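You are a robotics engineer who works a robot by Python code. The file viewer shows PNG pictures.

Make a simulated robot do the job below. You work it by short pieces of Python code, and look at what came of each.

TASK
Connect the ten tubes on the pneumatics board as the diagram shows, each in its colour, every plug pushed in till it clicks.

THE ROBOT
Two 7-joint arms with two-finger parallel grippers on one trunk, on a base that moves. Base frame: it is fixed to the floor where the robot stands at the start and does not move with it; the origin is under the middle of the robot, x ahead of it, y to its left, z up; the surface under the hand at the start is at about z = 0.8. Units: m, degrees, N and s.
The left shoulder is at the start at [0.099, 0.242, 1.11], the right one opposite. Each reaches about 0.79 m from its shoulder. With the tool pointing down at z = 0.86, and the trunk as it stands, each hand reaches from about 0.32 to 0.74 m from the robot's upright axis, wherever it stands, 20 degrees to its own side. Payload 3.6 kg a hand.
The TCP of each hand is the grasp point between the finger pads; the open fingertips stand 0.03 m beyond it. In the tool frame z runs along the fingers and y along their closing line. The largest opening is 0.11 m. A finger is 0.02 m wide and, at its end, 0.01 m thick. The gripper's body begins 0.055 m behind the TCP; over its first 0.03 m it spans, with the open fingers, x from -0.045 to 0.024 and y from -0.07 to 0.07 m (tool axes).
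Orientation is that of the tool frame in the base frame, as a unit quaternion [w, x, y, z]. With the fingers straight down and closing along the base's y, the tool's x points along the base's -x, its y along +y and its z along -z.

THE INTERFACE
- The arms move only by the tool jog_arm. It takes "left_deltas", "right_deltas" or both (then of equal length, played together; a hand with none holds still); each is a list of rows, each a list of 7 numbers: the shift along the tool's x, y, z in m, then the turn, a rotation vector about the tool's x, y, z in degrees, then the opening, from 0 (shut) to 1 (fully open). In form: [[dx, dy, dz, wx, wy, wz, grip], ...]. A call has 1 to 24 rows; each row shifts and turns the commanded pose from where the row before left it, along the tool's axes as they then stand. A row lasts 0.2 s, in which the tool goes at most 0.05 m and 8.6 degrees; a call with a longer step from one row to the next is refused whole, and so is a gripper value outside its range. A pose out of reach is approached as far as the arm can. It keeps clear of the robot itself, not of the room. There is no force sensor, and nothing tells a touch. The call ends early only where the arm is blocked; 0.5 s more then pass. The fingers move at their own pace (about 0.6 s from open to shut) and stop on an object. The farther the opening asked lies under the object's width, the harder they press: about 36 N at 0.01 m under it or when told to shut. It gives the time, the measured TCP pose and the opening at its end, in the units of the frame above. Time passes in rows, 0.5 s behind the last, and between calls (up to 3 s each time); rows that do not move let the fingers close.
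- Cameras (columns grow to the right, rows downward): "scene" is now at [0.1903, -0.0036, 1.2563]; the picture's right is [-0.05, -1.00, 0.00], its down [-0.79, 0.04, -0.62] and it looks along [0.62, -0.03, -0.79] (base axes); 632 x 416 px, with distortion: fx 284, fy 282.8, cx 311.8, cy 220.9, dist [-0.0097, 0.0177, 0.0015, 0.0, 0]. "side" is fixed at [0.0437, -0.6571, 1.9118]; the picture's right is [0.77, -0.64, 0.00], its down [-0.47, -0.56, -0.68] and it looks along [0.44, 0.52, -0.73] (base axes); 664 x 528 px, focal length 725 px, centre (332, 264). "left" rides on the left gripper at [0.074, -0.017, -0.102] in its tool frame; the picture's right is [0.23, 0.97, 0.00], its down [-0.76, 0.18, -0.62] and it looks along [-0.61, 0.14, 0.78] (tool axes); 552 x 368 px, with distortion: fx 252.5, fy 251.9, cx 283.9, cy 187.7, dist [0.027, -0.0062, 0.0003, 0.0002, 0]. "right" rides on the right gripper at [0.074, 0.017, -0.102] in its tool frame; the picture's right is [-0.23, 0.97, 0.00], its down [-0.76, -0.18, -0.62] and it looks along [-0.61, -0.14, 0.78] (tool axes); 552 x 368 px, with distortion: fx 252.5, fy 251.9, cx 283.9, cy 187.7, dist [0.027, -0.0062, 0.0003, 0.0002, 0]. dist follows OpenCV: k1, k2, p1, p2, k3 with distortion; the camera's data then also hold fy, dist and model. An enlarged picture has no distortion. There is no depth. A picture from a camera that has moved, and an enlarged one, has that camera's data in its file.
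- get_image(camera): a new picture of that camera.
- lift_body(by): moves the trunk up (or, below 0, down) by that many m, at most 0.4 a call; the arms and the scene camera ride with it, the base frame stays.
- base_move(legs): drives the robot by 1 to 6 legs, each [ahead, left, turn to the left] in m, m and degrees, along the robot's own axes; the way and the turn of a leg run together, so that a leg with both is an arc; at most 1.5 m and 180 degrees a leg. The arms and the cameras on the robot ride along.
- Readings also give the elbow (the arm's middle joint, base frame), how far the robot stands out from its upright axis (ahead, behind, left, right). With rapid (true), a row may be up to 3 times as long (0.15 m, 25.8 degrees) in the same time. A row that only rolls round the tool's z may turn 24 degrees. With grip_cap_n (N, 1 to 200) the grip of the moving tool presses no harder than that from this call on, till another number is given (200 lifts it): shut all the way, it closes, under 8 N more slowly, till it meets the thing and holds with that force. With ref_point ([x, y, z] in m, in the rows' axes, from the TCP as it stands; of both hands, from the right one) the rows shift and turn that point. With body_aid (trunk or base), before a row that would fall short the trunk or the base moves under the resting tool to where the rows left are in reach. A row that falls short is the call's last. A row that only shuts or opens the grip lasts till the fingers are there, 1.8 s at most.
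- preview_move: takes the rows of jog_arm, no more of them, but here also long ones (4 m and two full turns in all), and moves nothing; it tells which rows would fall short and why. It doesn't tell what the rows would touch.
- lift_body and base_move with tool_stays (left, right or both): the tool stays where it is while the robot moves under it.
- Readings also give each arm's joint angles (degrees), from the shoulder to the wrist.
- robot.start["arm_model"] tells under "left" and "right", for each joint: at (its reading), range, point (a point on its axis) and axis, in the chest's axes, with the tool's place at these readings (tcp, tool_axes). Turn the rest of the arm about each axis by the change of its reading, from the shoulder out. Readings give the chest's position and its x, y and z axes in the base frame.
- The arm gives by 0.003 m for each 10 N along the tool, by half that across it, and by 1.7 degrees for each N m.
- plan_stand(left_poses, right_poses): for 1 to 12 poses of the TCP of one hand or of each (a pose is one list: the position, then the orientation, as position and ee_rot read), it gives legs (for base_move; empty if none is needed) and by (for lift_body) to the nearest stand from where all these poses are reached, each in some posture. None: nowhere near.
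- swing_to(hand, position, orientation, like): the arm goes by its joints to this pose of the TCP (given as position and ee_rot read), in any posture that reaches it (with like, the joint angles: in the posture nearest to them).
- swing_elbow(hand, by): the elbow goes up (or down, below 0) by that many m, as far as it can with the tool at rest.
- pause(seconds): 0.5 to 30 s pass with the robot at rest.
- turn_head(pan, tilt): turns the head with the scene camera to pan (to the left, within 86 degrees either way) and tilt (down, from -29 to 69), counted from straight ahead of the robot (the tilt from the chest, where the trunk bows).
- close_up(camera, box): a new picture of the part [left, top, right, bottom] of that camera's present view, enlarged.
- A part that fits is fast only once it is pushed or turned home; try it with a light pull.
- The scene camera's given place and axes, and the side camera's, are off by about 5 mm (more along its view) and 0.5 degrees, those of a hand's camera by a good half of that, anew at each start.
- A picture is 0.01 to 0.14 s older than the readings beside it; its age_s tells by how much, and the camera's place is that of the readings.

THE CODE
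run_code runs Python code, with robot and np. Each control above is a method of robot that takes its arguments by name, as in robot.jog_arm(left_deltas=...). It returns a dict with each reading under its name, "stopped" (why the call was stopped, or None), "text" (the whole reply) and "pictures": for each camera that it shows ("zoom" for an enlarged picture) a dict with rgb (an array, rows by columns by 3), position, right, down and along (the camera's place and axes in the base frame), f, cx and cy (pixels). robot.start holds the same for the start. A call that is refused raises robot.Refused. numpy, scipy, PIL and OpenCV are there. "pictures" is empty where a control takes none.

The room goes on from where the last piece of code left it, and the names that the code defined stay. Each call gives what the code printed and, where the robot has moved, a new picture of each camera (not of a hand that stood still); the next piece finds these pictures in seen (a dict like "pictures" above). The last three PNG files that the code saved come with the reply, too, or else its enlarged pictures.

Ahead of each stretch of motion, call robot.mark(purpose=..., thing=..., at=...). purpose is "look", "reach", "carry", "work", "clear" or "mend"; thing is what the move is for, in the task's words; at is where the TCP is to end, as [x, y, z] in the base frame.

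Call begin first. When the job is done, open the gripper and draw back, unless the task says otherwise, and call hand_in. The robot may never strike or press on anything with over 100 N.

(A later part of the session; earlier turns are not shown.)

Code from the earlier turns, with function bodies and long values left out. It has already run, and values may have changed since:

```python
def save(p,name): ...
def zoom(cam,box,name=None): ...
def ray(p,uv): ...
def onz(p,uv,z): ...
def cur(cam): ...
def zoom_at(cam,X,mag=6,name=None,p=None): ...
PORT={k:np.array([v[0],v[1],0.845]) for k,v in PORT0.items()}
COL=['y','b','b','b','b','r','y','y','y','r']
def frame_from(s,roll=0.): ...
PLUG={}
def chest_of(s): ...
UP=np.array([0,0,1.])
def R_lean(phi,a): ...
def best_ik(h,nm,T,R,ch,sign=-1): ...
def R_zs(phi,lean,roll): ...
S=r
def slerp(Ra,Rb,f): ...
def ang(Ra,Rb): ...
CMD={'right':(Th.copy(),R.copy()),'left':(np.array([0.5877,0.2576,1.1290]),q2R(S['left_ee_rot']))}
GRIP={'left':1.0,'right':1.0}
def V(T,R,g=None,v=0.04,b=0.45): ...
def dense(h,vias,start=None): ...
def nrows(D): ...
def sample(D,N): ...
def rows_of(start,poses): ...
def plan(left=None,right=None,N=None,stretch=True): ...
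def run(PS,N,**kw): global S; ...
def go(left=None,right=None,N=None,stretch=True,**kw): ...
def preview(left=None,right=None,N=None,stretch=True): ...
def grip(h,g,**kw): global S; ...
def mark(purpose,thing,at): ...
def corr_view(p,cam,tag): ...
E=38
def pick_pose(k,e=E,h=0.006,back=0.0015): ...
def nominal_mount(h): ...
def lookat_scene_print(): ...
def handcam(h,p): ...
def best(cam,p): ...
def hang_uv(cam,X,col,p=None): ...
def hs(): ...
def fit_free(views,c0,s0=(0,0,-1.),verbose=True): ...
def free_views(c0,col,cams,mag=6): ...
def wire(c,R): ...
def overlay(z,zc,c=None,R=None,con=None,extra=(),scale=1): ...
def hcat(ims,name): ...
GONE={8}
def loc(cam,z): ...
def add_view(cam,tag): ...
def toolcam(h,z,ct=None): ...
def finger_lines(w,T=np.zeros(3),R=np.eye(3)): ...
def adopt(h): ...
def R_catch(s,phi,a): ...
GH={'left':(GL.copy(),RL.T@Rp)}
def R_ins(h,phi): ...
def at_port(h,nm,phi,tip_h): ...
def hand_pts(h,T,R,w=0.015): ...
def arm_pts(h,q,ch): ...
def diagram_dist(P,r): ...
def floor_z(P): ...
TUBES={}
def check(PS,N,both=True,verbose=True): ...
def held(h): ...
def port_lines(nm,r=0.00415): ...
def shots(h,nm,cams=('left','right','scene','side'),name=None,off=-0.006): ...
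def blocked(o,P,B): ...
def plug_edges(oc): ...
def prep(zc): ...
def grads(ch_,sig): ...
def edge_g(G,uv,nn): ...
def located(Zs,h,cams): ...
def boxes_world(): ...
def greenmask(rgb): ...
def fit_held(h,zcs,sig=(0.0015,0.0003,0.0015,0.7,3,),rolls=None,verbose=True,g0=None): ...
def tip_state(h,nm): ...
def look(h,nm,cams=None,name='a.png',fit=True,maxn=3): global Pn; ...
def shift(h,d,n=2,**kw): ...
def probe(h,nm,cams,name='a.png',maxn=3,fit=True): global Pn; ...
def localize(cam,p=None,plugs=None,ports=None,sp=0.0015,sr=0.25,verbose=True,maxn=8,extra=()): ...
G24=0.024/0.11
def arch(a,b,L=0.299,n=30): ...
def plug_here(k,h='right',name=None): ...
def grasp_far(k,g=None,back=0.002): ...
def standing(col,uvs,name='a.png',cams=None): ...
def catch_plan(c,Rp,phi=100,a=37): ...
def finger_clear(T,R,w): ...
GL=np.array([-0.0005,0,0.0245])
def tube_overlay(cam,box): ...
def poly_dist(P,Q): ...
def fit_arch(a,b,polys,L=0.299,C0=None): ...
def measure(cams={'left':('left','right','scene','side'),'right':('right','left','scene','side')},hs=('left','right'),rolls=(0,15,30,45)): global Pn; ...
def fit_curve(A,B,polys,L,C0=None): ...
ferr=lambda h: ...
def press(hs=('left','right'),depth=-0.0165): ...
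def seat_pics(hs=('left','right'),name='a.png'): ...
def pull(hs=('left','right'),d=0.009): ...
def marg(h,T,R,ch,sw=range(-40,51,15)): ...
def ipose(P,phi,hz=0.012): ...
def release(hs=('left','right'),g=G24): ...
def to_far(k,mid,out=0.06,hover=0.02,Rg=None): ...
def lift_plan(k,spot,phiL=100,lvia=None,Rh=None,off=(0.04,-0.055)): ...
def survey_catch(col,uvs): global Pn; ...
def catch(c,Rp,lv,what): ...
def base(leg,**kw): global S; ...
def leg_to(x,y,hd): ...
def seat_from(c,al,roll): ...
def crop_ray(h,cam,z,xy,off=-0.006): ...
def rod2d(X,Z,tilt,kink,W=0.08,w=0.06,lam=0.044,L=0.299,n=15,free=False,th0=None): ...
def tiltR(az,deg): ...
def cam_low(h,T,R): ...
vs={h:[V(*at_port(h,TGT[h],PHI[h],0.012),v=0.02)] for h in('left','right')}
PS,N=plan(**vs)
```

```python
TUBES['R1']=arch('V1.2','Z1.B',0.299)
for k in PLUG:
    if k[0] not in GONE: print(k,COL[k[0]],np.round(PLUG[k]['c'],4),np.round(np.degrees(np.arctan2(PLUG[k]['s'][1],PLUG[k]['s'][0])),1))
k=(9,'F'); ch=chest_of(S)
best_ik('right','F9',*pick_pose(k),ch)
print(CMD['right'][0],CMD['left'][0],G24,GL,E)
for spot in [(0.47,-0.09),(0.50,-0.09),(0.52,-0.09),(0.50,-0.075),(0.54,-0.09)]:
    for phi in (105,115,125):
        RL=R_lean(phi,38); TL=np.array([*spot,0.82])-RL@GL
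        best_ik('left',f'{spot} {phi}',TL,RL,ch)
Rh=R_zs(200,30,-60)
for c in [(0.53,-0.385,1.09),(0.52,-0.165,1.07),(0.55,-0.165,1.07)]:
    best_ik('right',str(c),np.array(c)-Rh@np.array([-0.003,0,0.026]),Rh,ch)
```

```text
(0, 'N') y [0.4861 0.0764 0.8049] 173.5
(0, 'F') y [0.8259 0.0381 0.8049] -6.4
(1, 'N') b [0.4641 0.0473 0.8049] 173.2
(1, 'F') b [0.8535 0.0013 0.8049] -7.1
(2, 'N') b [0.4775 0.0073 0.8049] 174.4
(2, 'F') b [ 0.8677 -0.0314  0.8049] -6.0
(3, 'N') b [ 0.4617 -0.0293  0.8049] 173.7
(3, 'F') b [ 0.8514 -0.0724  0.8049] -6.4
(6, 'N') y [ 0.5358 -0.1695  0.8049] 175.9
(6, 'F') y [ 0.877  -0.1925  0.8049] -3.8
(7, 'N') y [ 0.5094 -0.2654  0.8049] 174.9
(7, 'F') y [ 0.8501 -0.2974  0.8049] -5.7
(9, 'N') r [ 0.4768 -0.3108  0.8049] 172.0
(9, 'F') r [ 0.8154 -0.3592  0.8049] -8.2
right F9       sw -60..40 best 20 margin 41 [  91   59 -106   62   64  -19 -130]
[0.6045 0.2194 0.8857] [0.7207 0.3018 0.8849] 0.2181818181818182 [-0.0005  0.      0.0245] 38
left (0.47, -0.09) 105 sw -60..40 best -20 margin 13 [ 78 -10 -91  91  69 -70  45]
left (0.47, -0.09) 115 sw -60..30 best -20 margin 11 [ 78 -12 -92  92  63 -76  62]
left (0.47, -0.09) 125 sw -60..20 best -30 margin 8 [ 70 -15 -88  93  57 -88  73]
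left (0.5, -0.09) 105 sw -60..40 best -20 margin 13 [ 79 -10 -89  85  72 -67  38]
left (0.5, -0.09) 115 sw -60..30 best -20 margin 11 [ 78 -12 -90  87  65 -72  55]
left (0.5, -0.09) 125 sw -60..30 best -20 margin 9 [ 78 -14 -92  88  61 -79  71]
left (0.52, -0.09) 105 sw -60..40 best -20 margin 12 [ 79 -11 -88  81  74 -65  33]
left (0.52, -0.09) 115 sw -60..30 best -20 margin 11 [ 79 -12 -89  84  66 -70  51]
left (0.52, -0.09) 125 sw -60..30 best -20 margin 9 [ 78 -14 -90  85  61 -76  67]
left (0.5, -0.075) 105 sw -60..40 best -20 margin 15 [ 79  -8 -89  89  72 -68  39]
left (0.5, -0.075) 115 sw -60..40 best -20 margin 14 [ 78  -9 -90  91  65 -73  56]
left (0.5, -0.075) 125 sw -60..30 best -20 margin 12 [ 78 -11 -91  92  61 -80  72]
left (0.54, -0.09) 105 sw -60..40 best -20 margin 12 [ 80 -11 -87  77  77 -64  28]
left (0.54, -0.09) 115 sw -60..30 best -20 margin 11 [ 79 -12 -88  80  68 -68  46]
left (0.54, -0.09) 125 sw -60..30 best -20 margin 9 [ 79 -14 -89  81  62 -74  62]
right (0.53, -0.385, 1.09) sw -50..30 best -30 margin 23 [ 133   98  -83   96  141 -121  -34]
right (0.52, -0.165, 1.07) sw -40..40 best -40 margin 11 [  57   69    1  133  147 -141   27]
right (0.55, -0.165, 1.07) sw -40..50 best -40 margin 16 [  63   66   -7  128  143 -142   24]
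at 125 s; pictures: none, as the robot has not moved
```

```python
def to_far2(k,mids,out=0.06,hover=0.02,Rg=None,phi0=None):
    """mids: (xyz, share of the half roll done)"""
    Tr,Rr=CMD['right']; T,R=pick_pose(k) if Rg is None else Rg
    ph0=np.degrees(np.arctan2(-Rr[1,2],-Rr[0,2]))%360; l0=np.degrees(np.arccos(-Rr[2,2]))
    ph1=np.degrees(np.arctan2(-R[1,2],-R[0,2]))%360; l1=np.degrees(np.arccos(-R[2,2]))
    Rm=lambda f:R_zs(ph0+(ph1-ph0)*f,l0+(l1-l0)*f,-180*f)
    return [V(Tr-Rr[:,2]*out,Rr,v=0.025)]+[V(m,Rm(f)) for m,f in mids]+[V(T+UP*(hover+0.04)-R[:,2]*0.01,R),V(T+UP*hover,R,v=0.025)]
rv=to_far2(k,[((0.56,0.20,1.045),0.03),((0.60,0.02,1.06),0.35),((0.73,-0.25,0.99),0.8)])
Tl,Rl=CMD['left']
lv=[V(Tl-Rl[:,2]*0.07,Rl,v=0.025),V((0.66,0.39,1.04),Rl),V((0.56,0.33,1.08),Rl)]
G0=dict(GRIP); GRIP['left']=GRIP['right']=G24
PS,N=plan(lv,rv); o=check(PS,N); print(np.round(o)); preview(lv,rv); GRIP.update(G0)
```

```text
hands apart min 53 | ferrules apart max 751 end 751 | left: over things 10 diagram 67 tubes 8 | right: over things 9 diagram 175 tubes -4
[[ 53. 132.  10.  67.   8.  16. 175.  -4.]
 [ 67. 145.  16.  72.  10.  38. 194.   9.]
 [ 85. 160.  22.  77.  12.  65. 215.  12.]
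 [ 99. 179.  28.  81.  16.  99. 238.  17.]
 [112. 204.  35.  86.  19. 135. 259.  27.]
 [139. 226.  41.  91.  23. 156. 265.  42.]
 [165. 243.  48.  96.  28. 164. 262.  48.]
 [193. 259.  56. 102.  33. 166. 256.  63.]
 [213. 276.  64. 110.  38. 167. 251.  83.]
 [235. 295.  73. 117.  43. 205. 247. 105.]
 [260. 316.  82. 126.  49. 203. 243. 125.]
 [289. 338.  91. 135.  55. 200. 241. 147.]
 [320. 363. 102. 144.  62. 195. 240. 170.]
 [354. 390. 112. 154.  69. 190. 242. 194.]
 [385. 418. 123. 165.  76. 184. 246. 213.]
 [407. 448. 133. 176.  82. 177. 252. 235.]
 [424. 479. 143. 187.  88. 170. 262. 251.]
 [442. 509. 152. 199.  92. 163. 274. 265.]
 [462. 539. 161. 211.  95. 156. 289. 280.]
 [482. 568. 168. 223.  97. 147. 297. 291.]
 [503. 597. 174. 235.  99. 137. 307. 304.]
 [526. 626. 179. 246.  99. 125. 319. 318.]
 [549. 655. 183. 256.  99. 109. 333. 334.]
 [570. 685. 187. 266. 101.  89. 348. 351.]
 [586. 714. 191. 277. 102.  67. 365. 370.]
 [599. 737. 196. 287. 105.  45. 377. 386.]
 [601. 747. 200. 298. 109.  21. 378. 387.]
 [601. 751. 202. 303. 111.   9. 378. 387.]]
rows 28 every row is in reach
at 125 s; pictures: scene, side
```

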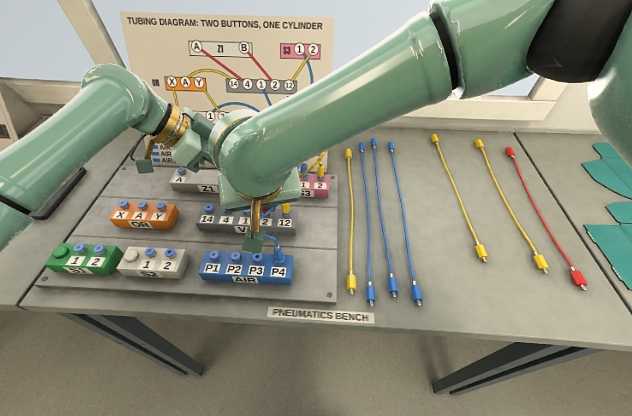

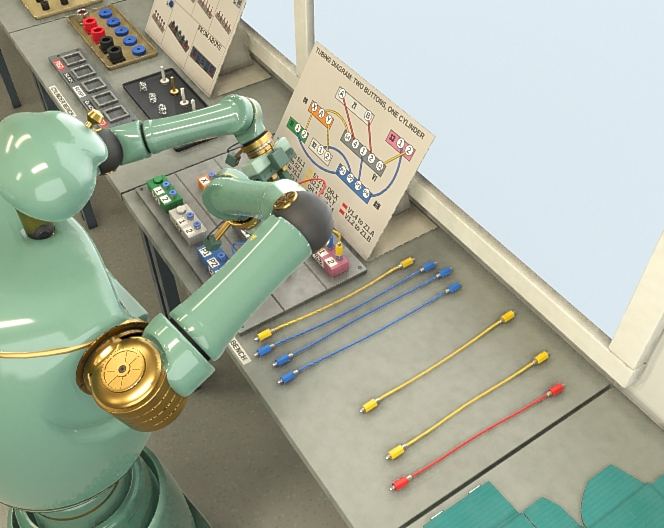

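```python
release(g=0.020/0.11)
rv=to_far2(k,[((0.56,0.20,1.045),0.03),((0.60,0.02,1.06),0.35),((0.73,-0.25,0.99),0.8)]); rv[2]['g']=G24
Tl,Rl=CMD['left']
lv=[V(Tl-Rl[:,2]*0.07,Rl,v=0.025),V((0.66,0.39,1.04),Rl),V((0.56,0.33,1.08),Rl)]
mark('reach','far plug of the second red tube',rv[-1]['T'])
go(lv,rv,stretch=('right',))
localize('right',maxn=5); adopt('right'); g=plug_here(k,name='a.png')
```

```text
rows 2 t 126.3
left: at [0.7208, 0.3021, 0.8863] off [0.1 0.3 3.4] mm 0.39 deg w 0.0204 q [ 79  28 -59  68 116 -85 -23] elbow [0.4302, 0.5352, 1.0072]
right: at [0.6031, 0.2223, 0.8847] off [-1.4  2.9  1. ] mm 0.13 deg w 0.0198 q [ 120    1 -119   96   96  -70  114] elbow [0.493, -0.0482, 1.1883]
rows 28 t 133.9
left: at [0.5571, 0.3316, 1.0817] off [-2.9  1.6  1.7] mm 0.39 deg w 0.0204 q [ 95  53 -57 112 137 -96  12] elbow [0.3615, 0.643, 1.0971]
right: at [0.7973, -0.3571, 0.8453] off [ 0.7 -0.6  0. ] mm 0.36 deg w 0.0242 q [ 100   59 -117   63   68  -18 -128] elbow [0.3877, -0.3298, 1.0881]
right seen [(9, 'F'), (7, 'F'), (6, 'F')] dropped [] rms 0.49 
   true-cmd mm [ 1.1 -0.6 -0.3] deg [-0.13 -0.05  0.13]
(9, 'F') moved mm [-0.1 -0. ] deg -0.1 inl 0.97
at 134 s; pictures: scene, right, left, side, a.png
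```

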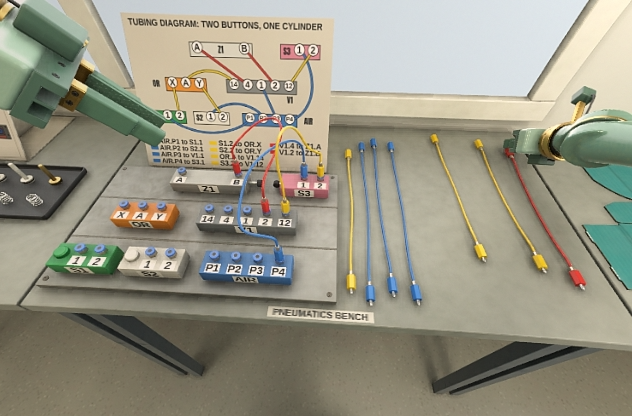

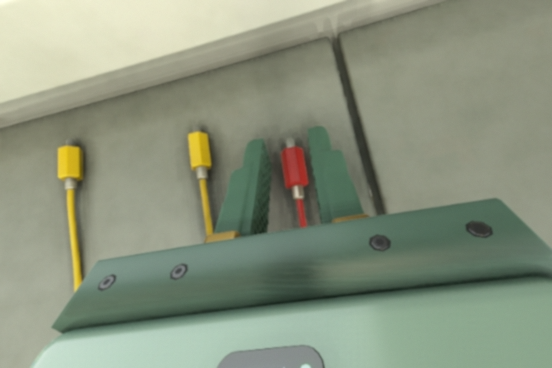

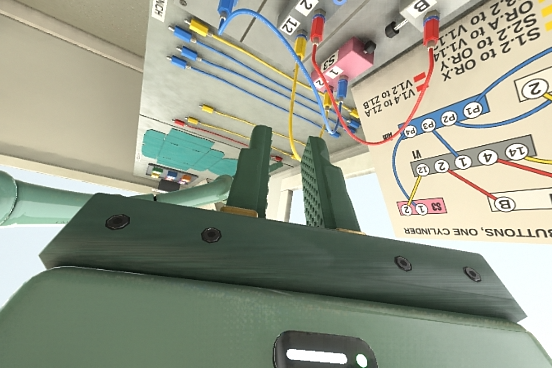

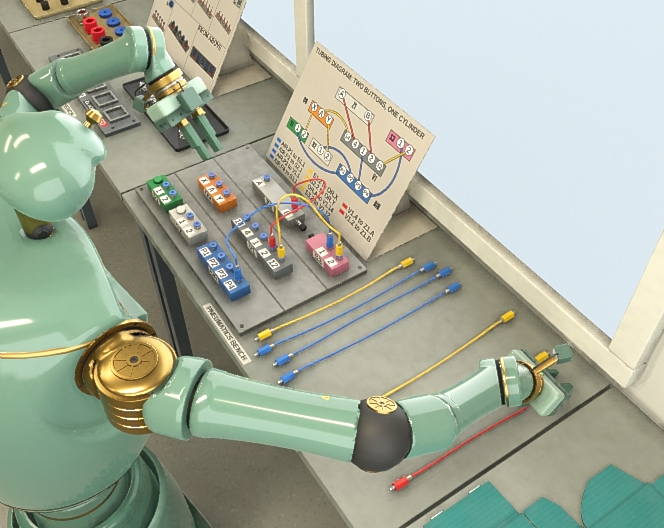

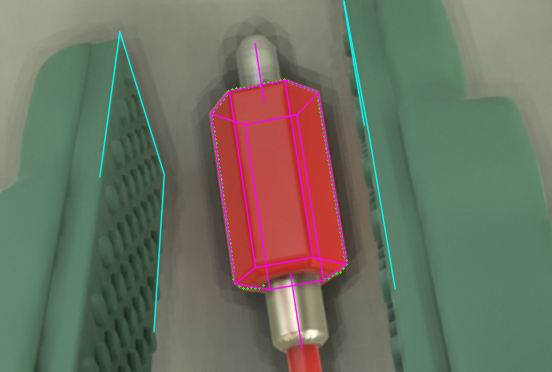

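```python
zs=zoom('scene',[190,90,370,290]); zd=zoom('side',[210,160,370,300]); zl=zoom('left',[200,0,460,175])
hcat([zs['rgb'],zd['rgb']],'a.png'); save(zl,'b.png'); print(zs['rgb'].shape,zd['rgb'].shape,zl['rgb'].shape)
```

```text
(415, 632, 3) (528, 664, 3) (372, 552, 3)
at 134 s; pictures: a.png, b.png
```

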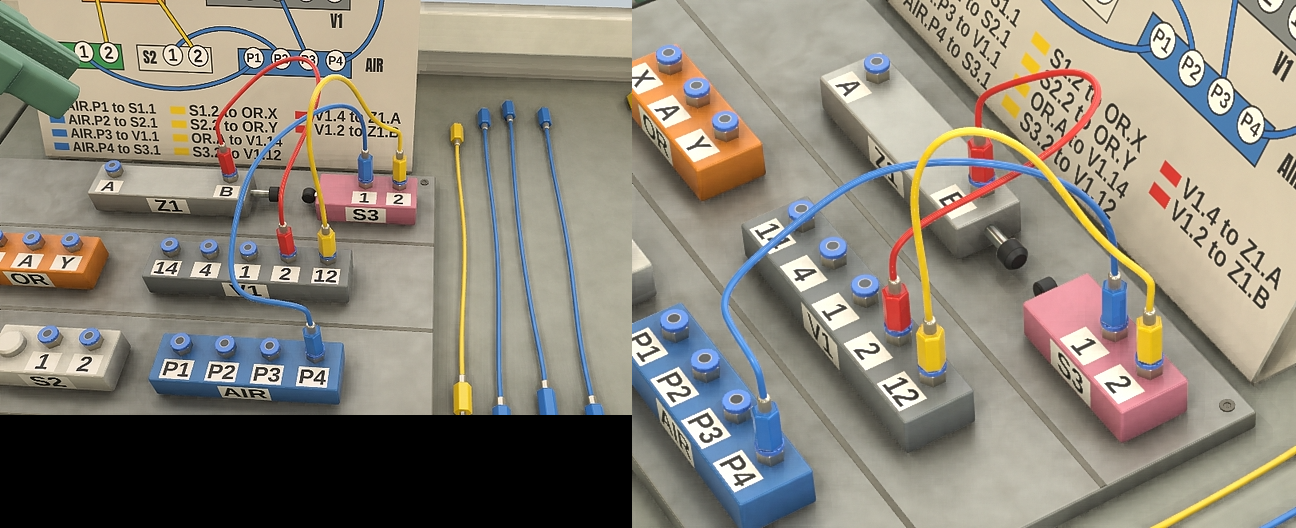

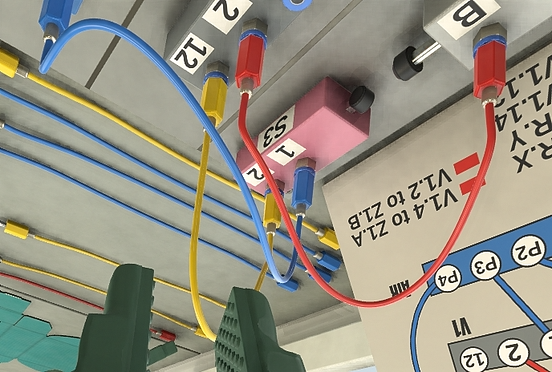

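```python
cs,cd,cl=best('scene',zs),best('side',zd),best('left',zl)
sub=lambda Q:[(u-632,v) for u,v in Q]
R1p=[(cs,[(282,205),(288,178),(300,145),(313,110),(320,82),(315,62),(298,58),(265,73),(235,95),(220,115),(221,133)]),
     (cd,sub([(893,265),(905,235),(950,205),(1020,175),(1070,140),(1098,100),(1085,76),(1050,72),(1000,85),(981,102)])),
     (cl,[(243,115),(255,160),(285,215),(312,275),(345,298),(385,302),(430,275),(465,210),(490,130)])]
B4p=[(cs,[(305,312),(290,302),(255,296),(236,280),(233,240),(243,190),(265,152),(295,123),(335,106),(358,115),(364,135)]),
     (cd,sub([(762,380),(745,345),(726,305),(740,268),(790,225),(850,188),(920,164),(1000,162),(1060,178),(1100,205),(1114,245)])),
     (cl,[(42,68),(60,40),(95,25),(140,45),(190,100),(230,170),(258,240),(280,283),(295,255),(300,220)])]
def fit_tube(a,b,polys,L):
    X=fit_curve(PORT[a]+UP*0.034,PORT[b]+UP*0.034,polys,L)
    return np.vstack([PORT[a]+UP*0.012,PORT[a]+UP*0.022,X,PORT[b]+UP*0.022,PORT[b]+UP*0.012])
TUBES['R1']=fit_tube('V1.2','Z1.B',R1p,0.299); TUBES['B4']=fit_tube('S3.1','P4',B4p,0.347)
print(np.round(TUBES['R1'][::5],3)); print(np.round(TUBES['B4'][::5],3))
segs=[s for C in TUBES.values() for s in zip(C[:-1],C[1:])]
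hcat([overlay(zs,cs,extra=segs),overlay(zd,cd,extra=segs)],'b.png')
def grasp_far(k,g=None,back=0.002,cap=12):
    if g is not None: PLUG[k]=g
    T,R=pick_pose(k,back=back); T0,R0=CMD['right']
    go(right=[V(T+UP*0.011,R,v=0.012,b=0.3),V(T,R,v=0.008)]); grip('right',0.0,grip_cap_n=cap)
    Rp=frame_from(PLUG[k]['s']); GH['right']=(R.T@(PLUG[k]['c']-T),R.T@Rp); GONE.add(k[0])
    z=zoom_at('right',GH['right'][0],4,p=toolcam('right',cur('right')))
    GH['right']=fit_held('right',[dict(best('right',z),own=True)],sig=(0.0015,0.0003,0.0007,0.7,0.7),rolls=[0,-15,15,30])
    hcat([overlay(z,toolcam('right',z),*GH['right'])],'a.png')
mark('reach','far plug of the second red tube',pick_pose(k)[0])
grasp_far(k,g)
```

```text
[[0.617 0.222 0.862]
 [0.624 0.22  0.903]
 [0.649 0.21  0.925]
 [0.673 0.194 0.944]
 [0.689 0.185 0.972]
 [0.685 0.21  0.98 ]
 [0.707 0.229 0.977]
 [0.733 0.244 0.96 ]
 [0.749 0.257 0.932]
 [0.763 0.247 0.908]
 [0.742 0.276 0.896]
 [0.725 0.286 0.862]]
[[0.71  0.149 0.862]
 [0.71  0.15  0.904]
 [0.703 0.158 0.937]
 [0.682 0.175 0.955]
 [0.658 0.199 0.961]
 [0.632 0.221 0.956]
 [0.606 0.239 0.944]
 [0.577 0.25  0.929]
 [0.546 0.252 0.916]
 [0.521 0.232 0.911]
 [0.516 0.2   0.903]
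 [0.513 0.195 0.862]]
rows 4 t 135.1
right: at [0.7952, -0.3528, 0.8272] off [-0.8  3.6  1.9] mm 0.20 deg w 0.0242 q [  96   58 -115   62   61  -17 -123] elbow [0.3895, -0.3257, 1.0739]
grip None 136.2
right: at [0.7954, -0.3528, 0.8272] off [-0.6  3.6  1.9] mm 0.20 deg w 0.014 q [  96   58 -115   62   61  -17 -123] elbow [0.3867, -0.3237, 1.0754]
right seat [-4.08  0.03 27.51] alpha 38.0 yaw -0.2 roll -4 shift s,y,n [-0.32  0.03 -0.2 ] scores [83, 85, 84, 74] [146] view offs [0. 0.]
at 136 s; pictures: scene, right, side, b.png, a.png
```

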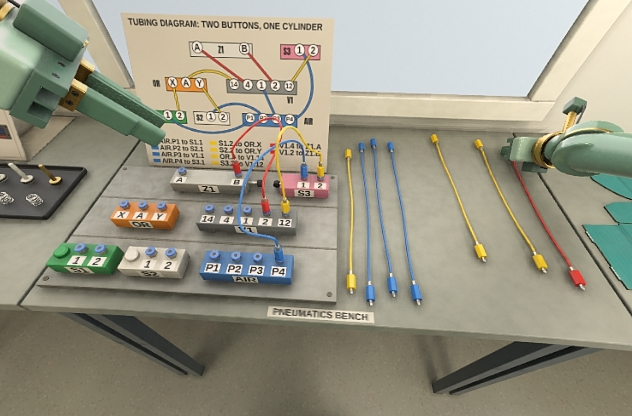

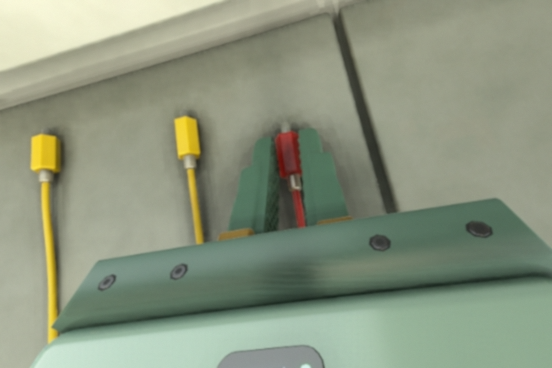

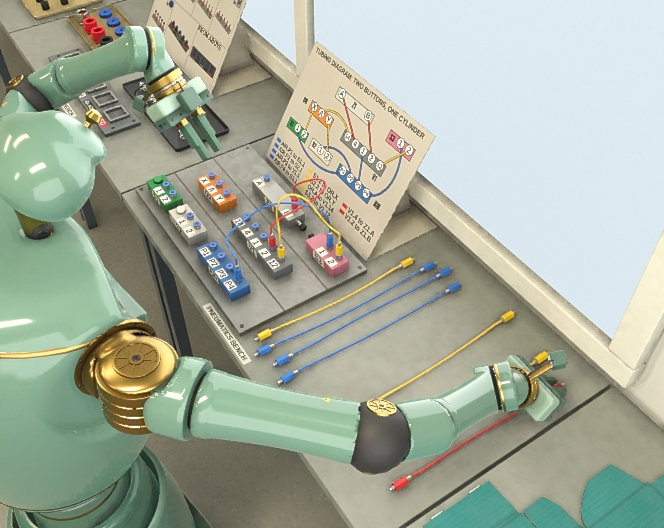

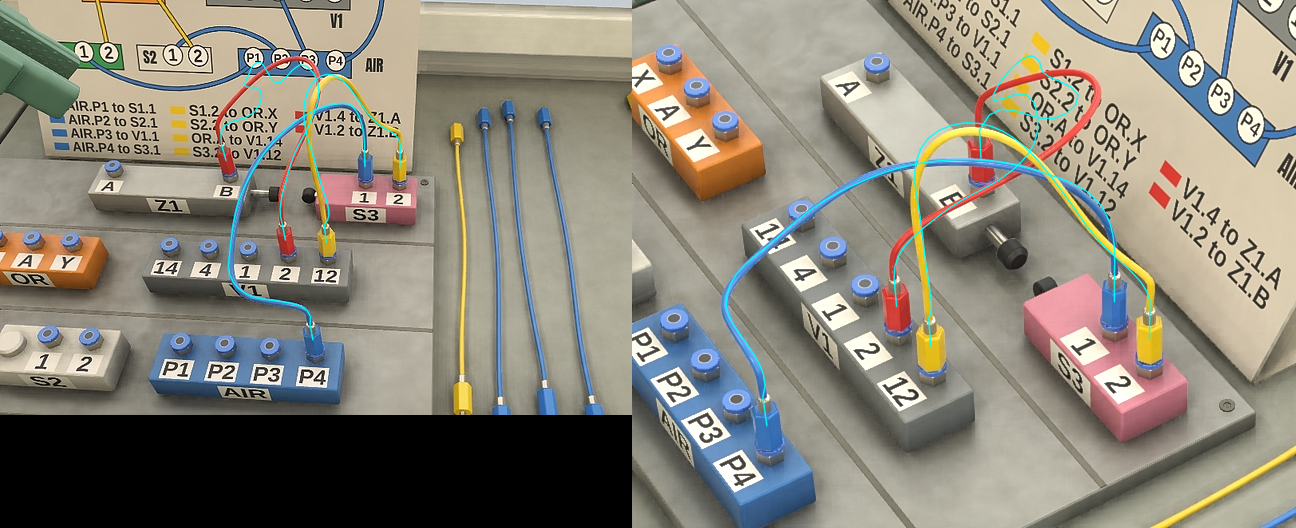

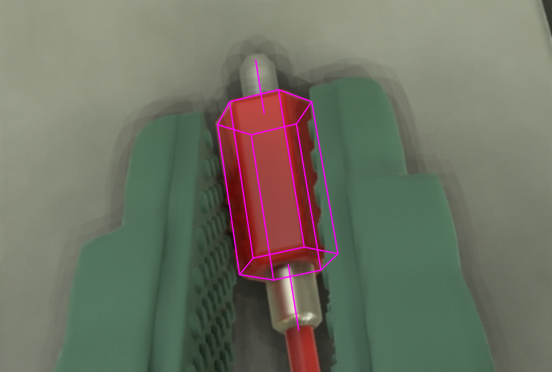

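```python
A_,B_=PORT['V1.2']+UP*0.034,PORT['Z1.B']+UP*0.034
C0=np.array([A_,(0.625,0.22,0.905),(0.67,0.195,0.945),(0.72,0.18,0.98),(0.745,0.21,0.975),(0.745,0.26,0.935),(0.727,0.284,0.905),B_])
X=fit_curve(A_,B_,R1p,0.299,C0); TUBES['R1']=np.vstack([PORT['V1.2']+UP*0.012,PORT['V1.2']+UP*0.022,X,PORT['Z1.B']+UP*0.022,PORT['Z1.B']+UP*0.012]); print(np.round(X[::5],3))
segs=[s for C in TUBES.values() for s in zip(C[:-1],C[1:])]
hcat([overlay(zs,cs,extra=segs),overlay(zd,cd,extra=segs)],'b.png')
OFF=np.array([0.054,-0.074])
def lift_carry(k,spot,lv,ncarry=13,drop=0.245,clear=0.032):
    N0=PLUG[(k[0],'N')]['c']; T0,R0=CMD['right']; g0=GH['right'][0]; c0=T0+R0@g0; Rh=R_zs(200,30,-60)
    cE=np.r_[N0[:2]+OFF+[0.005,0],0.82+drop+0.004]; d=cE-c0
    def via(fx,fz,f,**kw):
        R=slerp(R0,Rh,f); c=c0+np.array([d[0]*fx,d[1]*fx,d[2]*fz]); return V(c-R@g0,R,**kw)
    rv=[via(0.02,0.16,0.04,v=0.025),via(0.20,0.69,0.35),via(0.64,0.95,0.75),via(1,1,1,v=0.022)]
    D=dense('right',rv); ps=sample(D,nrows(D))
    cF=np.r_[np.array(spot)+OFF,0.82+drop]; sm=lambda x:np.clip(x,0,1)-np.sin(2*np.pi*np.clip(x,0,1))/(2*np.pi)
    n=ncarry+2
    for i in range(1,n+1):
        c=cE+(cF-cE)*sm((i-1)/ncarry)+UP*clear*(sm(i/4)-sm((i-n+5)/5)); ps.append((c-Rh@g0,Rh,0.0))
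    PS={'right':ps}; N=len(ps)
    if lv:
        D=dense('left',lv); m=nrows(D); m=min(N,max(m,int(N*0.6))); pl=sample(D,m); PS['left']=[(CMD['left'][0],CMD['left'][1],GRIP['left'])]*(N-m)+pl
    return PS,N
def hover_left(spot,phiL):
    RL=R_lean(phiL,38); TL=np.array([spot[0],spot[1],0.82])-RL@GL; return V(TL-RL[:,2]*0.07+UP*0.03,RL,g=0.04/0.11)
def prev(PS,N):
    idx=np.unique(np.round(np.linspace(0,N-1,min(N,24))).astype(int))
    r=robot.preview_move(**{h+'_deltas':rows_of(CMD[h],[ps[i] for i in idx]) for h,ps in PS.items()}); print('rows',N,r['text'])
spot=(0.51,-0.09); hv=hover_left(spot,108)
lv=[V((0.49,0.14,1.04),hv['R']),hv]
PS,N=lift_carry(k,spot,lv); o=check(PS,N)
for i in range(N): print(i,np.round(PS['right'][i][0],3),np.round(PS['left'][i][0],3),np.round(o[i]))
prev(PS,N)
```

```text
[[0.617 0.222 0.884]
 [0.625 0.219 0.911]
 [0.648 0.21  0.926]
 [0.674 0.198 0.935]
 [0.697 0.188 0.949]
 [0.725 0.186 0.958]
 [0.745 0.205 0.96 ]
 [0.75  0.232 0.948]
 [0.741 0.257 0.935]
 [0.731 0.279 0.917]
 [0.725 0.287 0.89 ]]
hands apart min 147 | ferrules apart max 756 end 198 | left: over things 84 diagram 287 tubes 82 | right: over things 1 diagram 377 tubes 345
0 [ 0.795 -0.357  0.838] [0.56 0.33 1.08] [602. 756. 202. 304. 134.   1. 377. 386.]
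1 [ 0.79  -0.357  0.863] [0.56 0.33 1.08] [597. 745. 202. 304. 134.  26. 378. 387.]
2 [ 0.782 -0.358  0.895] [0.56 0.33 1.08] [594. 733. 202. 304. 134.  55. 380. 389.]
3 [ 0.77 -0.36  0.93] [0.56 0.33 1.08] [593. 720. 202. 304. 134.  89. 386. 395.]
4 [ 0.757 -0.362  0.965] [0.56 0.33 1.08] [596. 708. 202. 304. 134. 123. 395. 406.]
5 [ 0.741 -0.364  0.994] [0.56 0.33 1.08] [603. 699. 202. 304. 134. 150. 407. 421.]
6 [ 0.722 -0.367  1.017] [0.56 0.33 1.08] [606. 692. 202. 304. 134. 171. 422. 438.]
7 [ 0.7   -0.37   1.035] [0.56 0.33 1.08] [611. 687. 202. 304. 134. 188. 440. 455.]
8 [ 0.676 -0.373  1.049] [0.56 0.33 1.08] [619. 683. 202. 304. 134. 201. 460. 474.]
9 [ 0.652 -0.377  1.062] [0.56 0.33 1.08] [628. 681. 202. 304. 134. 213. 482. 493.]
10 [ 0.625 -0.38   1.073] [0.56 0.33 1.08] [639. 680. 202. 304. 134. 224. 505. 511.]
11 [ 0.599 -0.384  1.081] [0.56 0.33 1.08] [650. 681. 202. 304. 134. 232. 528. 521.]
12 [ 0.576 -0.387  1.085] [0.56 0.33 1.08] [655. 683. 202. 304. 134. 236. 543. 529.]
13 [ 0.555 -0.389  1.088] [0.556 0.319 1.078] [646. 674. 199. 306. 127. 239. 556. 538.]
14 [ 0.533 -0.392  1.091] [0.548 0.297 1.073] [627. 655. 195. 308. 113. 242. 570. 546.]
15 [ 0.522 -0.393  1.092] [0.539 0.274 1.068] [607. 634. 190. 311.  99. 244. 578. 550.]
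16 [ 0.522 -0.393  1.095] [0.531 0.252 1.064] [585. 612. 185. 314.  88. 247. 578. 551.]
17 [ 0.523 -0.393  1.108] [0.523 0.23  1.059] [564. 590. 181. 317.  82. 260. 581. 554.]
18 [ 0.523 -0.388  1.121] [0.515 0.207 1.054] [539. 565. 175. 319.  82. 273. 580. 554.]
19 [ 0.524 -0.377  1.124] [0.508 0.185 1.047] [506. 533. 169. 319.  86. 275. 571. 545.]
20 [ 0.527 -0.358  1.123] [0.503 0.163 1.04 ] [466. 494. 162. 318.  94. 275. 555. 528.]
21 [ 0.53  -0.332  1.123] [0.498 0.141 1.031] [418. 448. 153. 315. 103. 275. 532. 503.]
22 [ 0.534 -0.3    1.122] [0.494 0.119 1.021] [367. 399. 143. 311.  98. 274. 505. 474.]
23 [ 0.539 -0.266  1.122] [0.492 0.098 1.01 ] [316. 350. 158. 307.  97. 273. 477. 443.]
24 [ 0.543 -0.234  1.121] [0.491 0.077 0.998] [269. 306. 157. 302.  99. 273. 452. 412.]
25 [ 0.546 -0.208  1.12 ] [0.491 0.056 0.984] [230. 270. 144. 297. 104. 272. 431. 387.]
26 [ 0.549 -0.189  1.119] [0.491 0.036 0.971] [202. 245. 131. 293. 113. 270. 416. 368.]
27 [ 0.55  -0.178  1.11 ] [0.491 0.016 0.958] [179. 225. 117. 291. 116. 262. 405. 356.]
28 [ 0.551 -0.173  1.098] [ 0.492 -0.004  0.944] [161. 209. 104. 291. 118. 250. 398. 348.]
29 [ 0.551 -0.173  1.089] [ 0.492 -0.024  0.931] [150. 200.  91. 288. 123. 241. 394. 346.]
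30 [ 0.551 -0.173  1.088] [ 0.492 -0.034  0.924] [147. 198.  84. 287. 127. 240. 394. 345.]
rows 31 every row is in reach
at 136 s; pictures: scene, side, b.png
```

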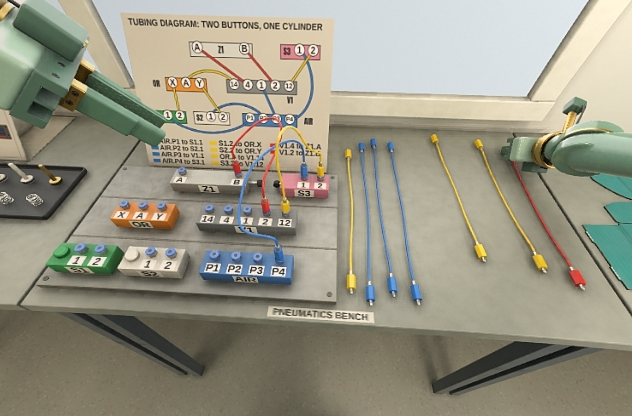

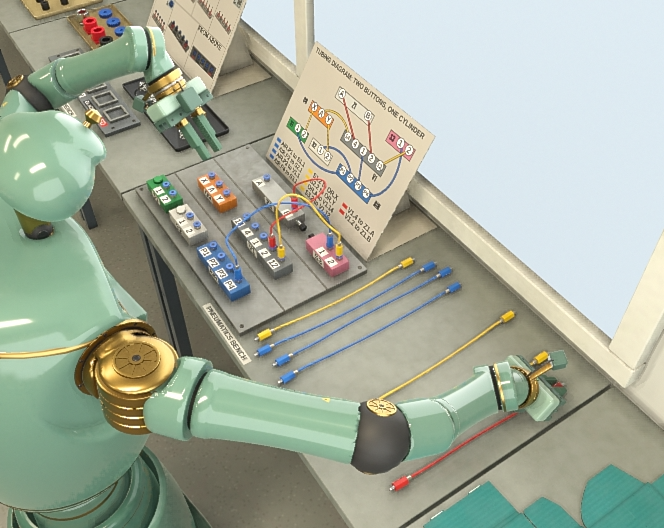

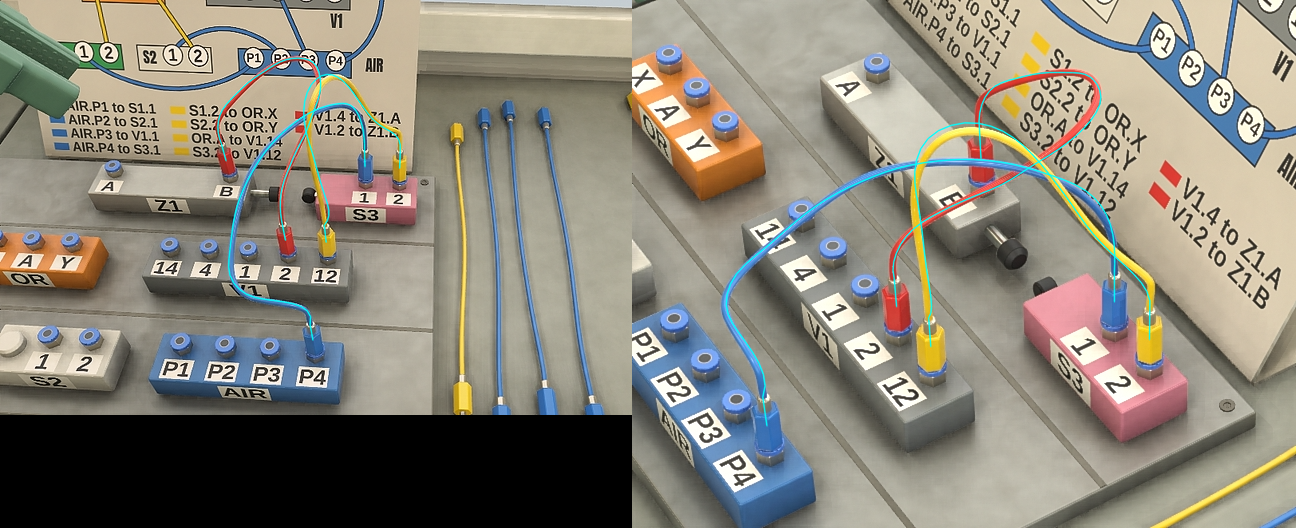

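```python
mark('carry','second red tube',PS['right'][-1][0])
run({'right':PS['right'][:16]},16)
z=zoom_at('right',GH['right'][0],4,p=toolcam('right',cur('right')))
GH['right']=fit_held('right',[dict(best('right',z),own=True)],sig=(0.0015,0.0003,0.0007,0.7,0.7),rolls=[0,-15,15,30])
zd=zoom('side',[330,330,490,520])
hcat([overlay(z,toolcam('right',z),*GH['right']),zd['rgb']],'a.png')
```

```text
rows 16 t 139.9
right: at [0.5222, -0.3942, 1.0933] off [-0.2 -0.7  1.5] mm 0.36 deg w 0.014 q [ 142   98  -94   96  138 -119  -36] elbow [0.1974, -0.3988, 1.0949]
right seat [-4.22  0.05 27.54] alpha 38.0 yaw 0.1 roll -4 shift s,y,n [-0.05  0.05  0.13] scores [83, 82, 77, 71] [144] view offs [0. 0.]
at 141 s; pictures: scene, right, side, a.png
```

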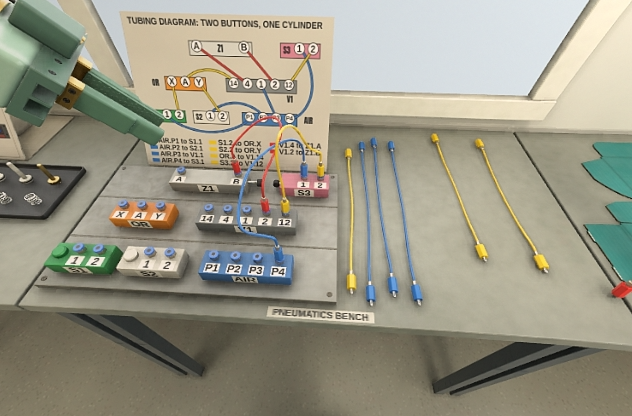

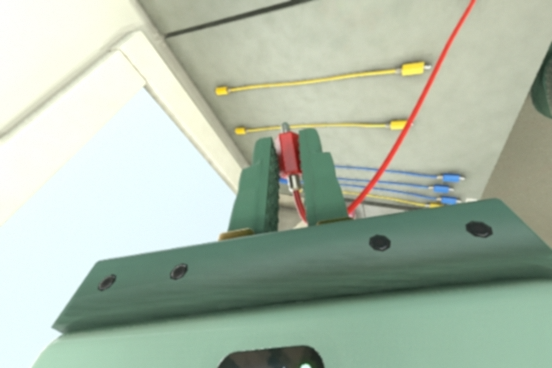

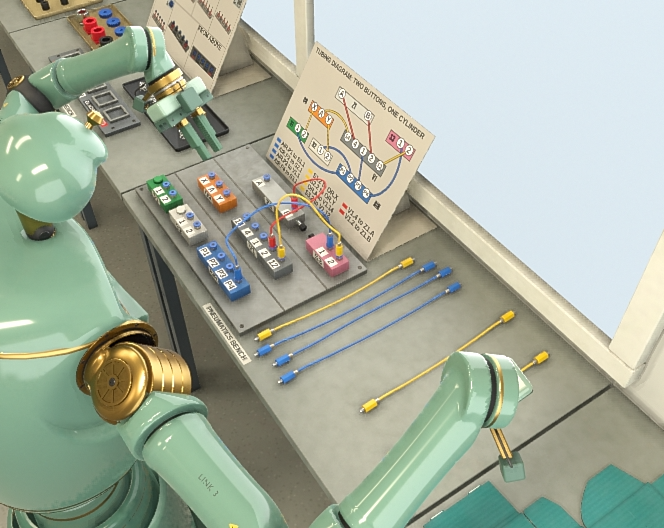

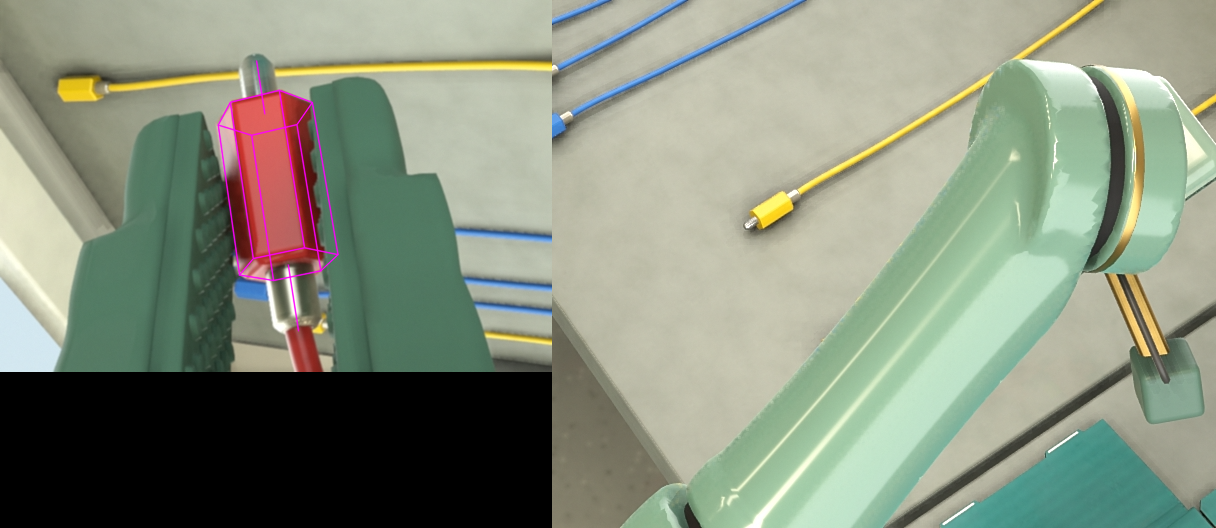

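```python
ims=[]
for i in range(2):
    z=zoom('scene',[540,235,632,330]); ims.append(z['rgb'])
hcat(ims,'a.png'); print(onz(best('scene',cur('scene')),(622,290),0.82), held('right')[0])
```

```text
[ 0.4481 -0.3481  0.82  ] [ 0.5358 -0.3847  1.069 ]
at 145 s; pictures: a.png
```

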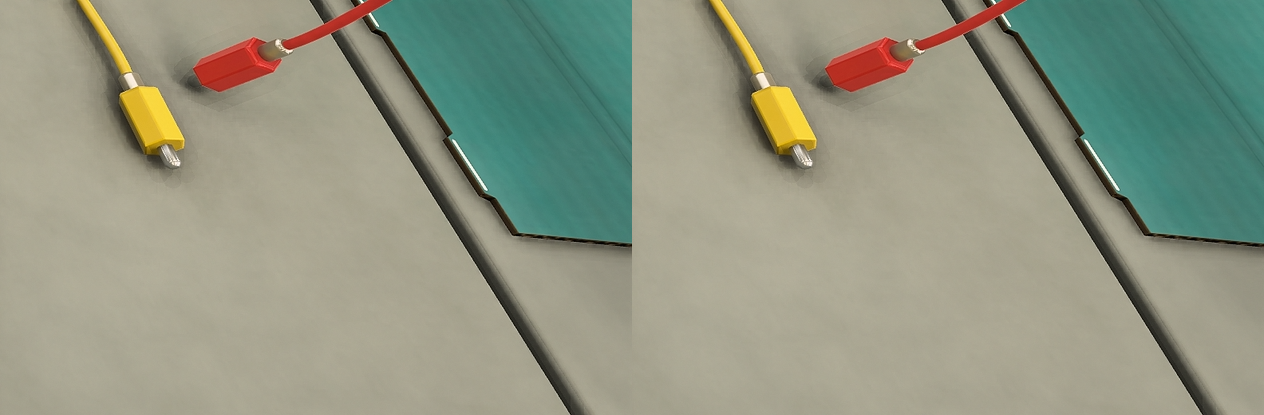

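```python
localize('scene',maxn=3)
zc=loc('scene',z); print(onz(zc,(237,65),0.82),onz(zc,(152,120),0.805),PLUG[(7,'N')]['c'])
print(onz(zc,(275,49),0.837),onz(zc,(197,78),0.809))
p=cur('right'); save(p,'a.png'); p2=cur('scene'); save(p2,'b.png')
```

```text
scene 15 seen [-0.2  0.2 -0.1] [ 0.   -0.01 -0.01]
[ 0.5252 -0.3001  0.82  ] [ 0.5098 -0.2658  0.805 ] [ 0.5094 -0.2654  0.8049]
[ 0.5218 -0.3015  0.837 ] [ 0.5263 -0.2915  0.809 ]
at 145 s; pictures: a.png, b.png
```

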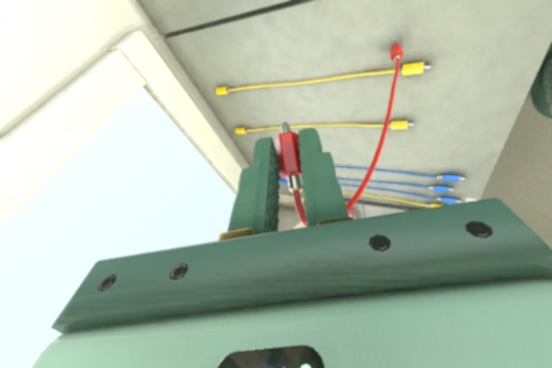

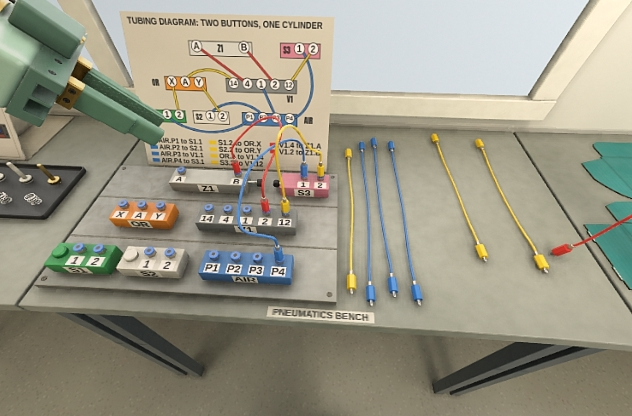

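```python
localize('right',maxn=5); adopt('right')
c,Rp=standing('r',{'right':(397,50),'scene':(562,249)}); print(c,Rp[:,0],held('right')[0]-c)
pr=best('right',cur('right')); ps_=best('scene',cur('scene'))
for uv in [(397,70),(392,100),(386,130),(377,160),(364,190),(352,205)]:
    o,d=ray(pr,uv)[:2]; print(uv,[np.round(o+d*(zz-o[2])/d[2],3) for zz in(0.86,0.9,0.95,1.0)][:])
```

```text
right seen [(7, 'N'), (6, 'N'), (7, 'F'), (3, 'N'), (2, 'N')] dropped [] rms 0.22 
   true-cmd mm [-0.3 -2.7  1.2] deg [ 0.08  0.2  -0.14]
centre [ 0.5243 -0.3004  0.8201] axis [ 0.2125  0.1143 -0.9704] tilt 14.0 inliers 0.88
rays [0.0018043495601962989, 0.0018043495601960525] tip [ 0.5289 -0.2979  0.7987] corner azimuth 5
[ 0.5243 -0.3004  0.8201] [ 0.2125  0.1143 -0.9704] [ 0.0112 -0.0869  0.2501]
(397, 70) [array([ 0.517, -0.301,  0.86 ]), array([ 0.508, -0.325,  0.9  ]), array([ 0.498, -0.356,  0.95 ]), array([ 0.487, -0.386,  1.   ])]
(392, 100) [array([ 0.527, -0.261,  0.86 ]), array([ 0.517, -0.291,  0.9  ]), array([ 0.505, -0.328,  0.95 ]), array([ 0.493, -0.365,  1.   ])]
(386, 130) [array([ 0.542, -0.21 ,  0.86 ]), array([ 0.53 , -0.247,  0.9  ]), array([ 0.515, -0.292,  0.95 ]), array([ 0.5  , -0.338,  1.   ])]
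(377, 160) [array([ 0.565, -0.144,  0.86 ]), array([ 0.55 , -0.189,  0.9  ]), array([ 0.532, -0.246,  0.95 ]), array([ 0.513, -0.303,  1.   ])]
(364, 190) [array([ 0.606, -0.052,  0.86 ]), array([ 0.586, -0.11 ,  0.9  ]), array([ 0.56 , -0.182,  0.95 ]), array([ 0.534, -0.254,  1.   ])]
(352, 205) [array([0.647, 0.011, 0.86 ]), array([ 0.621, -0.055,  0.9  ]), array([ 0.588, -0.138,  0.95 ]), array([ 0.556, -0.221,  1.   ])]
at 145 s; pictures: a.png
```

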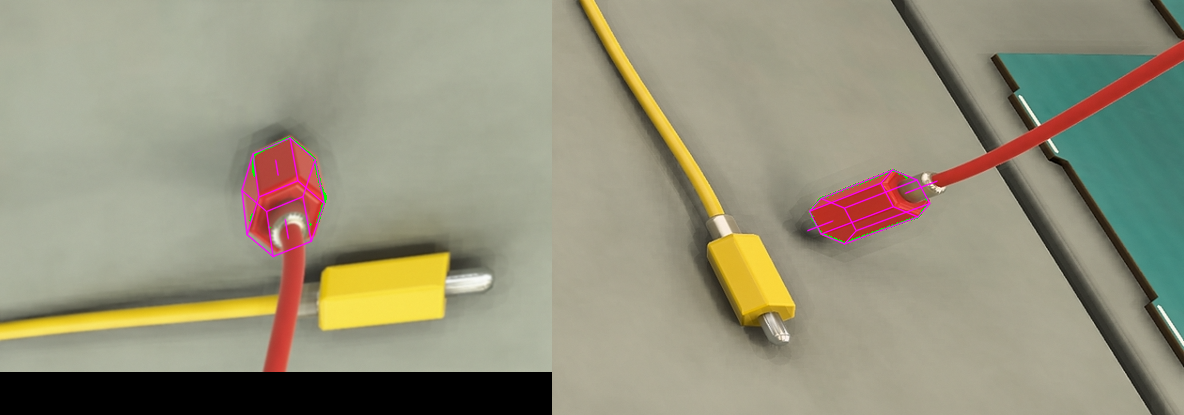

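```python
OFF=np.array([0.050,-0.066])
sm=lambda x:np.clip(x,0,1)-np.sin(2*np.pi*np.clip(x,0,1))/(2*np.pi)
spot=(0.515,-0.09); hv=hover_left(spot,108); lv=[V((0.495,0.14,1.04),hv['R']),hv]
Rh=R_zs(200,30,-60); g0=GH['right'][0]; c0=held('right')[0]; cE=np.r_[c[:2]+OFF,c0[2]+0.001]; cF=np.r_[np.array(spot)+OFF,0.82+0.248]
ps=[(c0+(cE-c0)*f-Rh@g0,Rh,0.0) for f in(0.2,0.6,0.92)]
n=15
for i in range(1,n+1):
    cc=cE+(cF-cE)*sm((i-1)/13)+UP*0.034*(sm(i/4)-sm((i-n+5)/5)); ps.append((cc-Rh@g0,Rh,0.0))
PS={'right':ps,'left':sample(dense('left',lv),len(ps))}; N=len(ps); o=check(PS,N); prev(PS,N)
mark('carry','second red tube',ps[-1][0]); run(PS,N)
```

```text
hands apart min 142 | ferrules apart max 677 end 196 | left: over things 84 diagram 283 tubes 79 | right: over things 243 diagram 389 tubes 338
rows 18 every row is in reach
rows 18 t 149.6
right: at [0.5513, -0.1611, 1.0904] off [-0.3  3.7 -0.4] mm 0.24 deg w 0.014 q [ 136   81  -94  126  128 -101    0] elbow [0.2729, -0.3847, 1.1465]
left: at [0.4967, -0.0352, 0.9253] off [-0.2 -0.9  1.1] mm 0.21 deg w 0.0405 q [ 88  -4 -82  99  82 -78  50] elbow [0.4679, 0.3606, 1.031]
at 150 s; pictures: scene, right, left, side
```

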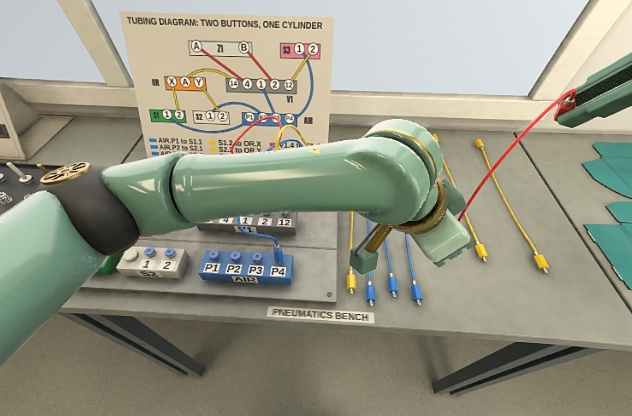

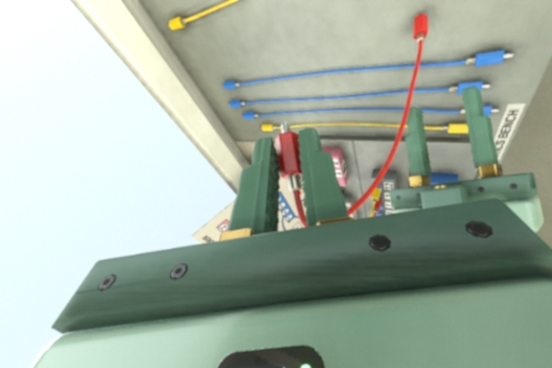

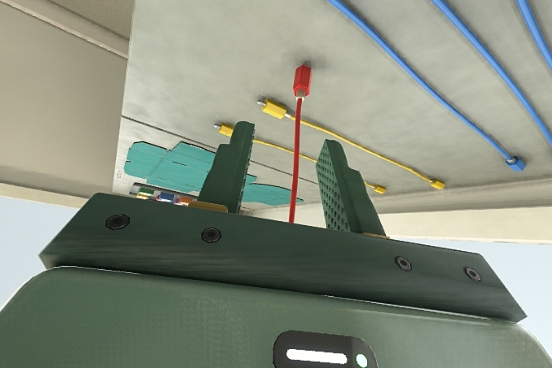

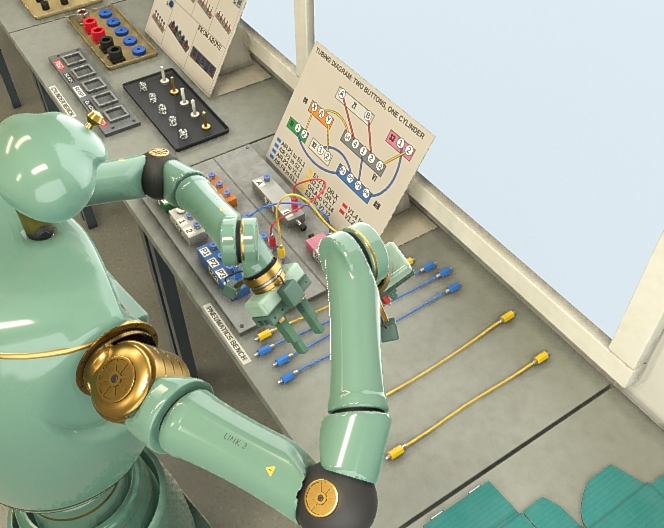

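```python
c,Rp=survey_catch('r',{'left':(302,78),'right':(420,26)})
for phi in(100,105,110,115,120):
    lv=catch_plan(c,Rp,phi); T,R=lv[-1]['T'],lv[-1]['R']; rl=np.degrees(np.arctan2((R.T@Rp)[:,1]@np.cross((R.T@Rp)[:,0],[0,1,0]),(R.T@Rp)[1,1]))%60
    print(phi,'roll',round(rl),finger_clear(T,R,0.028),cam_low('left',T,R),marg('left',T,R,chest_of(S)))
```

```text
left seen [(6, 'N'), (3, 'F'), (6, 'F'), (7, 'F')] dropped [] rms 0.27 
   true-cmd mm [-0.   0.5  0.3] deg [ 0.14  0.1  -0.06]
right seen [(3, 'N'), (0, 'N'), (6, 'F'), (3, 'F'), (2, 'F')] dropped [] rms 0.51 
   true-cmd mm [ 0.9  1.1 -1.1] deg [ 0.09 -0.04  0.01]
centre [ 0.5275 -0.0918  0.8195] axis [ 0.1028 -0.2259 -0.9687] tilt 14.4 inliers 0.76
rays [0.0005424499765000343, 0.0005424499765001148] tip [ 0.5297 -0.0968  0.7982] corner azimuth 10
right seat [-4.67 -0.15 28.46] alpha 38.5 yaw -0.2 roll 1 shift s,y,n [ 0.44 -0.15  0.92] scores [169, 168, 128, 140] [126, 138] view offs [-0.    0.   -0.12  0.3 ]
held - standing [ 0.0391 -0.0625  0.2468]
100 roll 60 (np.float64(7.9), np.float64(37.1)) 27.9 18
105 roll 5 (np.float64(8.4), np.float64(38.3)) 27.4 18
110 roll 10 (np.float64(8.9), np.float64(40.0)) 27.1 17
115 roll 15 (np.float64(9.3), np.float64(42.0)) 27.2 16
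120 roll 20 (np.float64(8.8), np.float64(43.3)) 27.5 16
at 150 s; pictures: a.png, b.png
```

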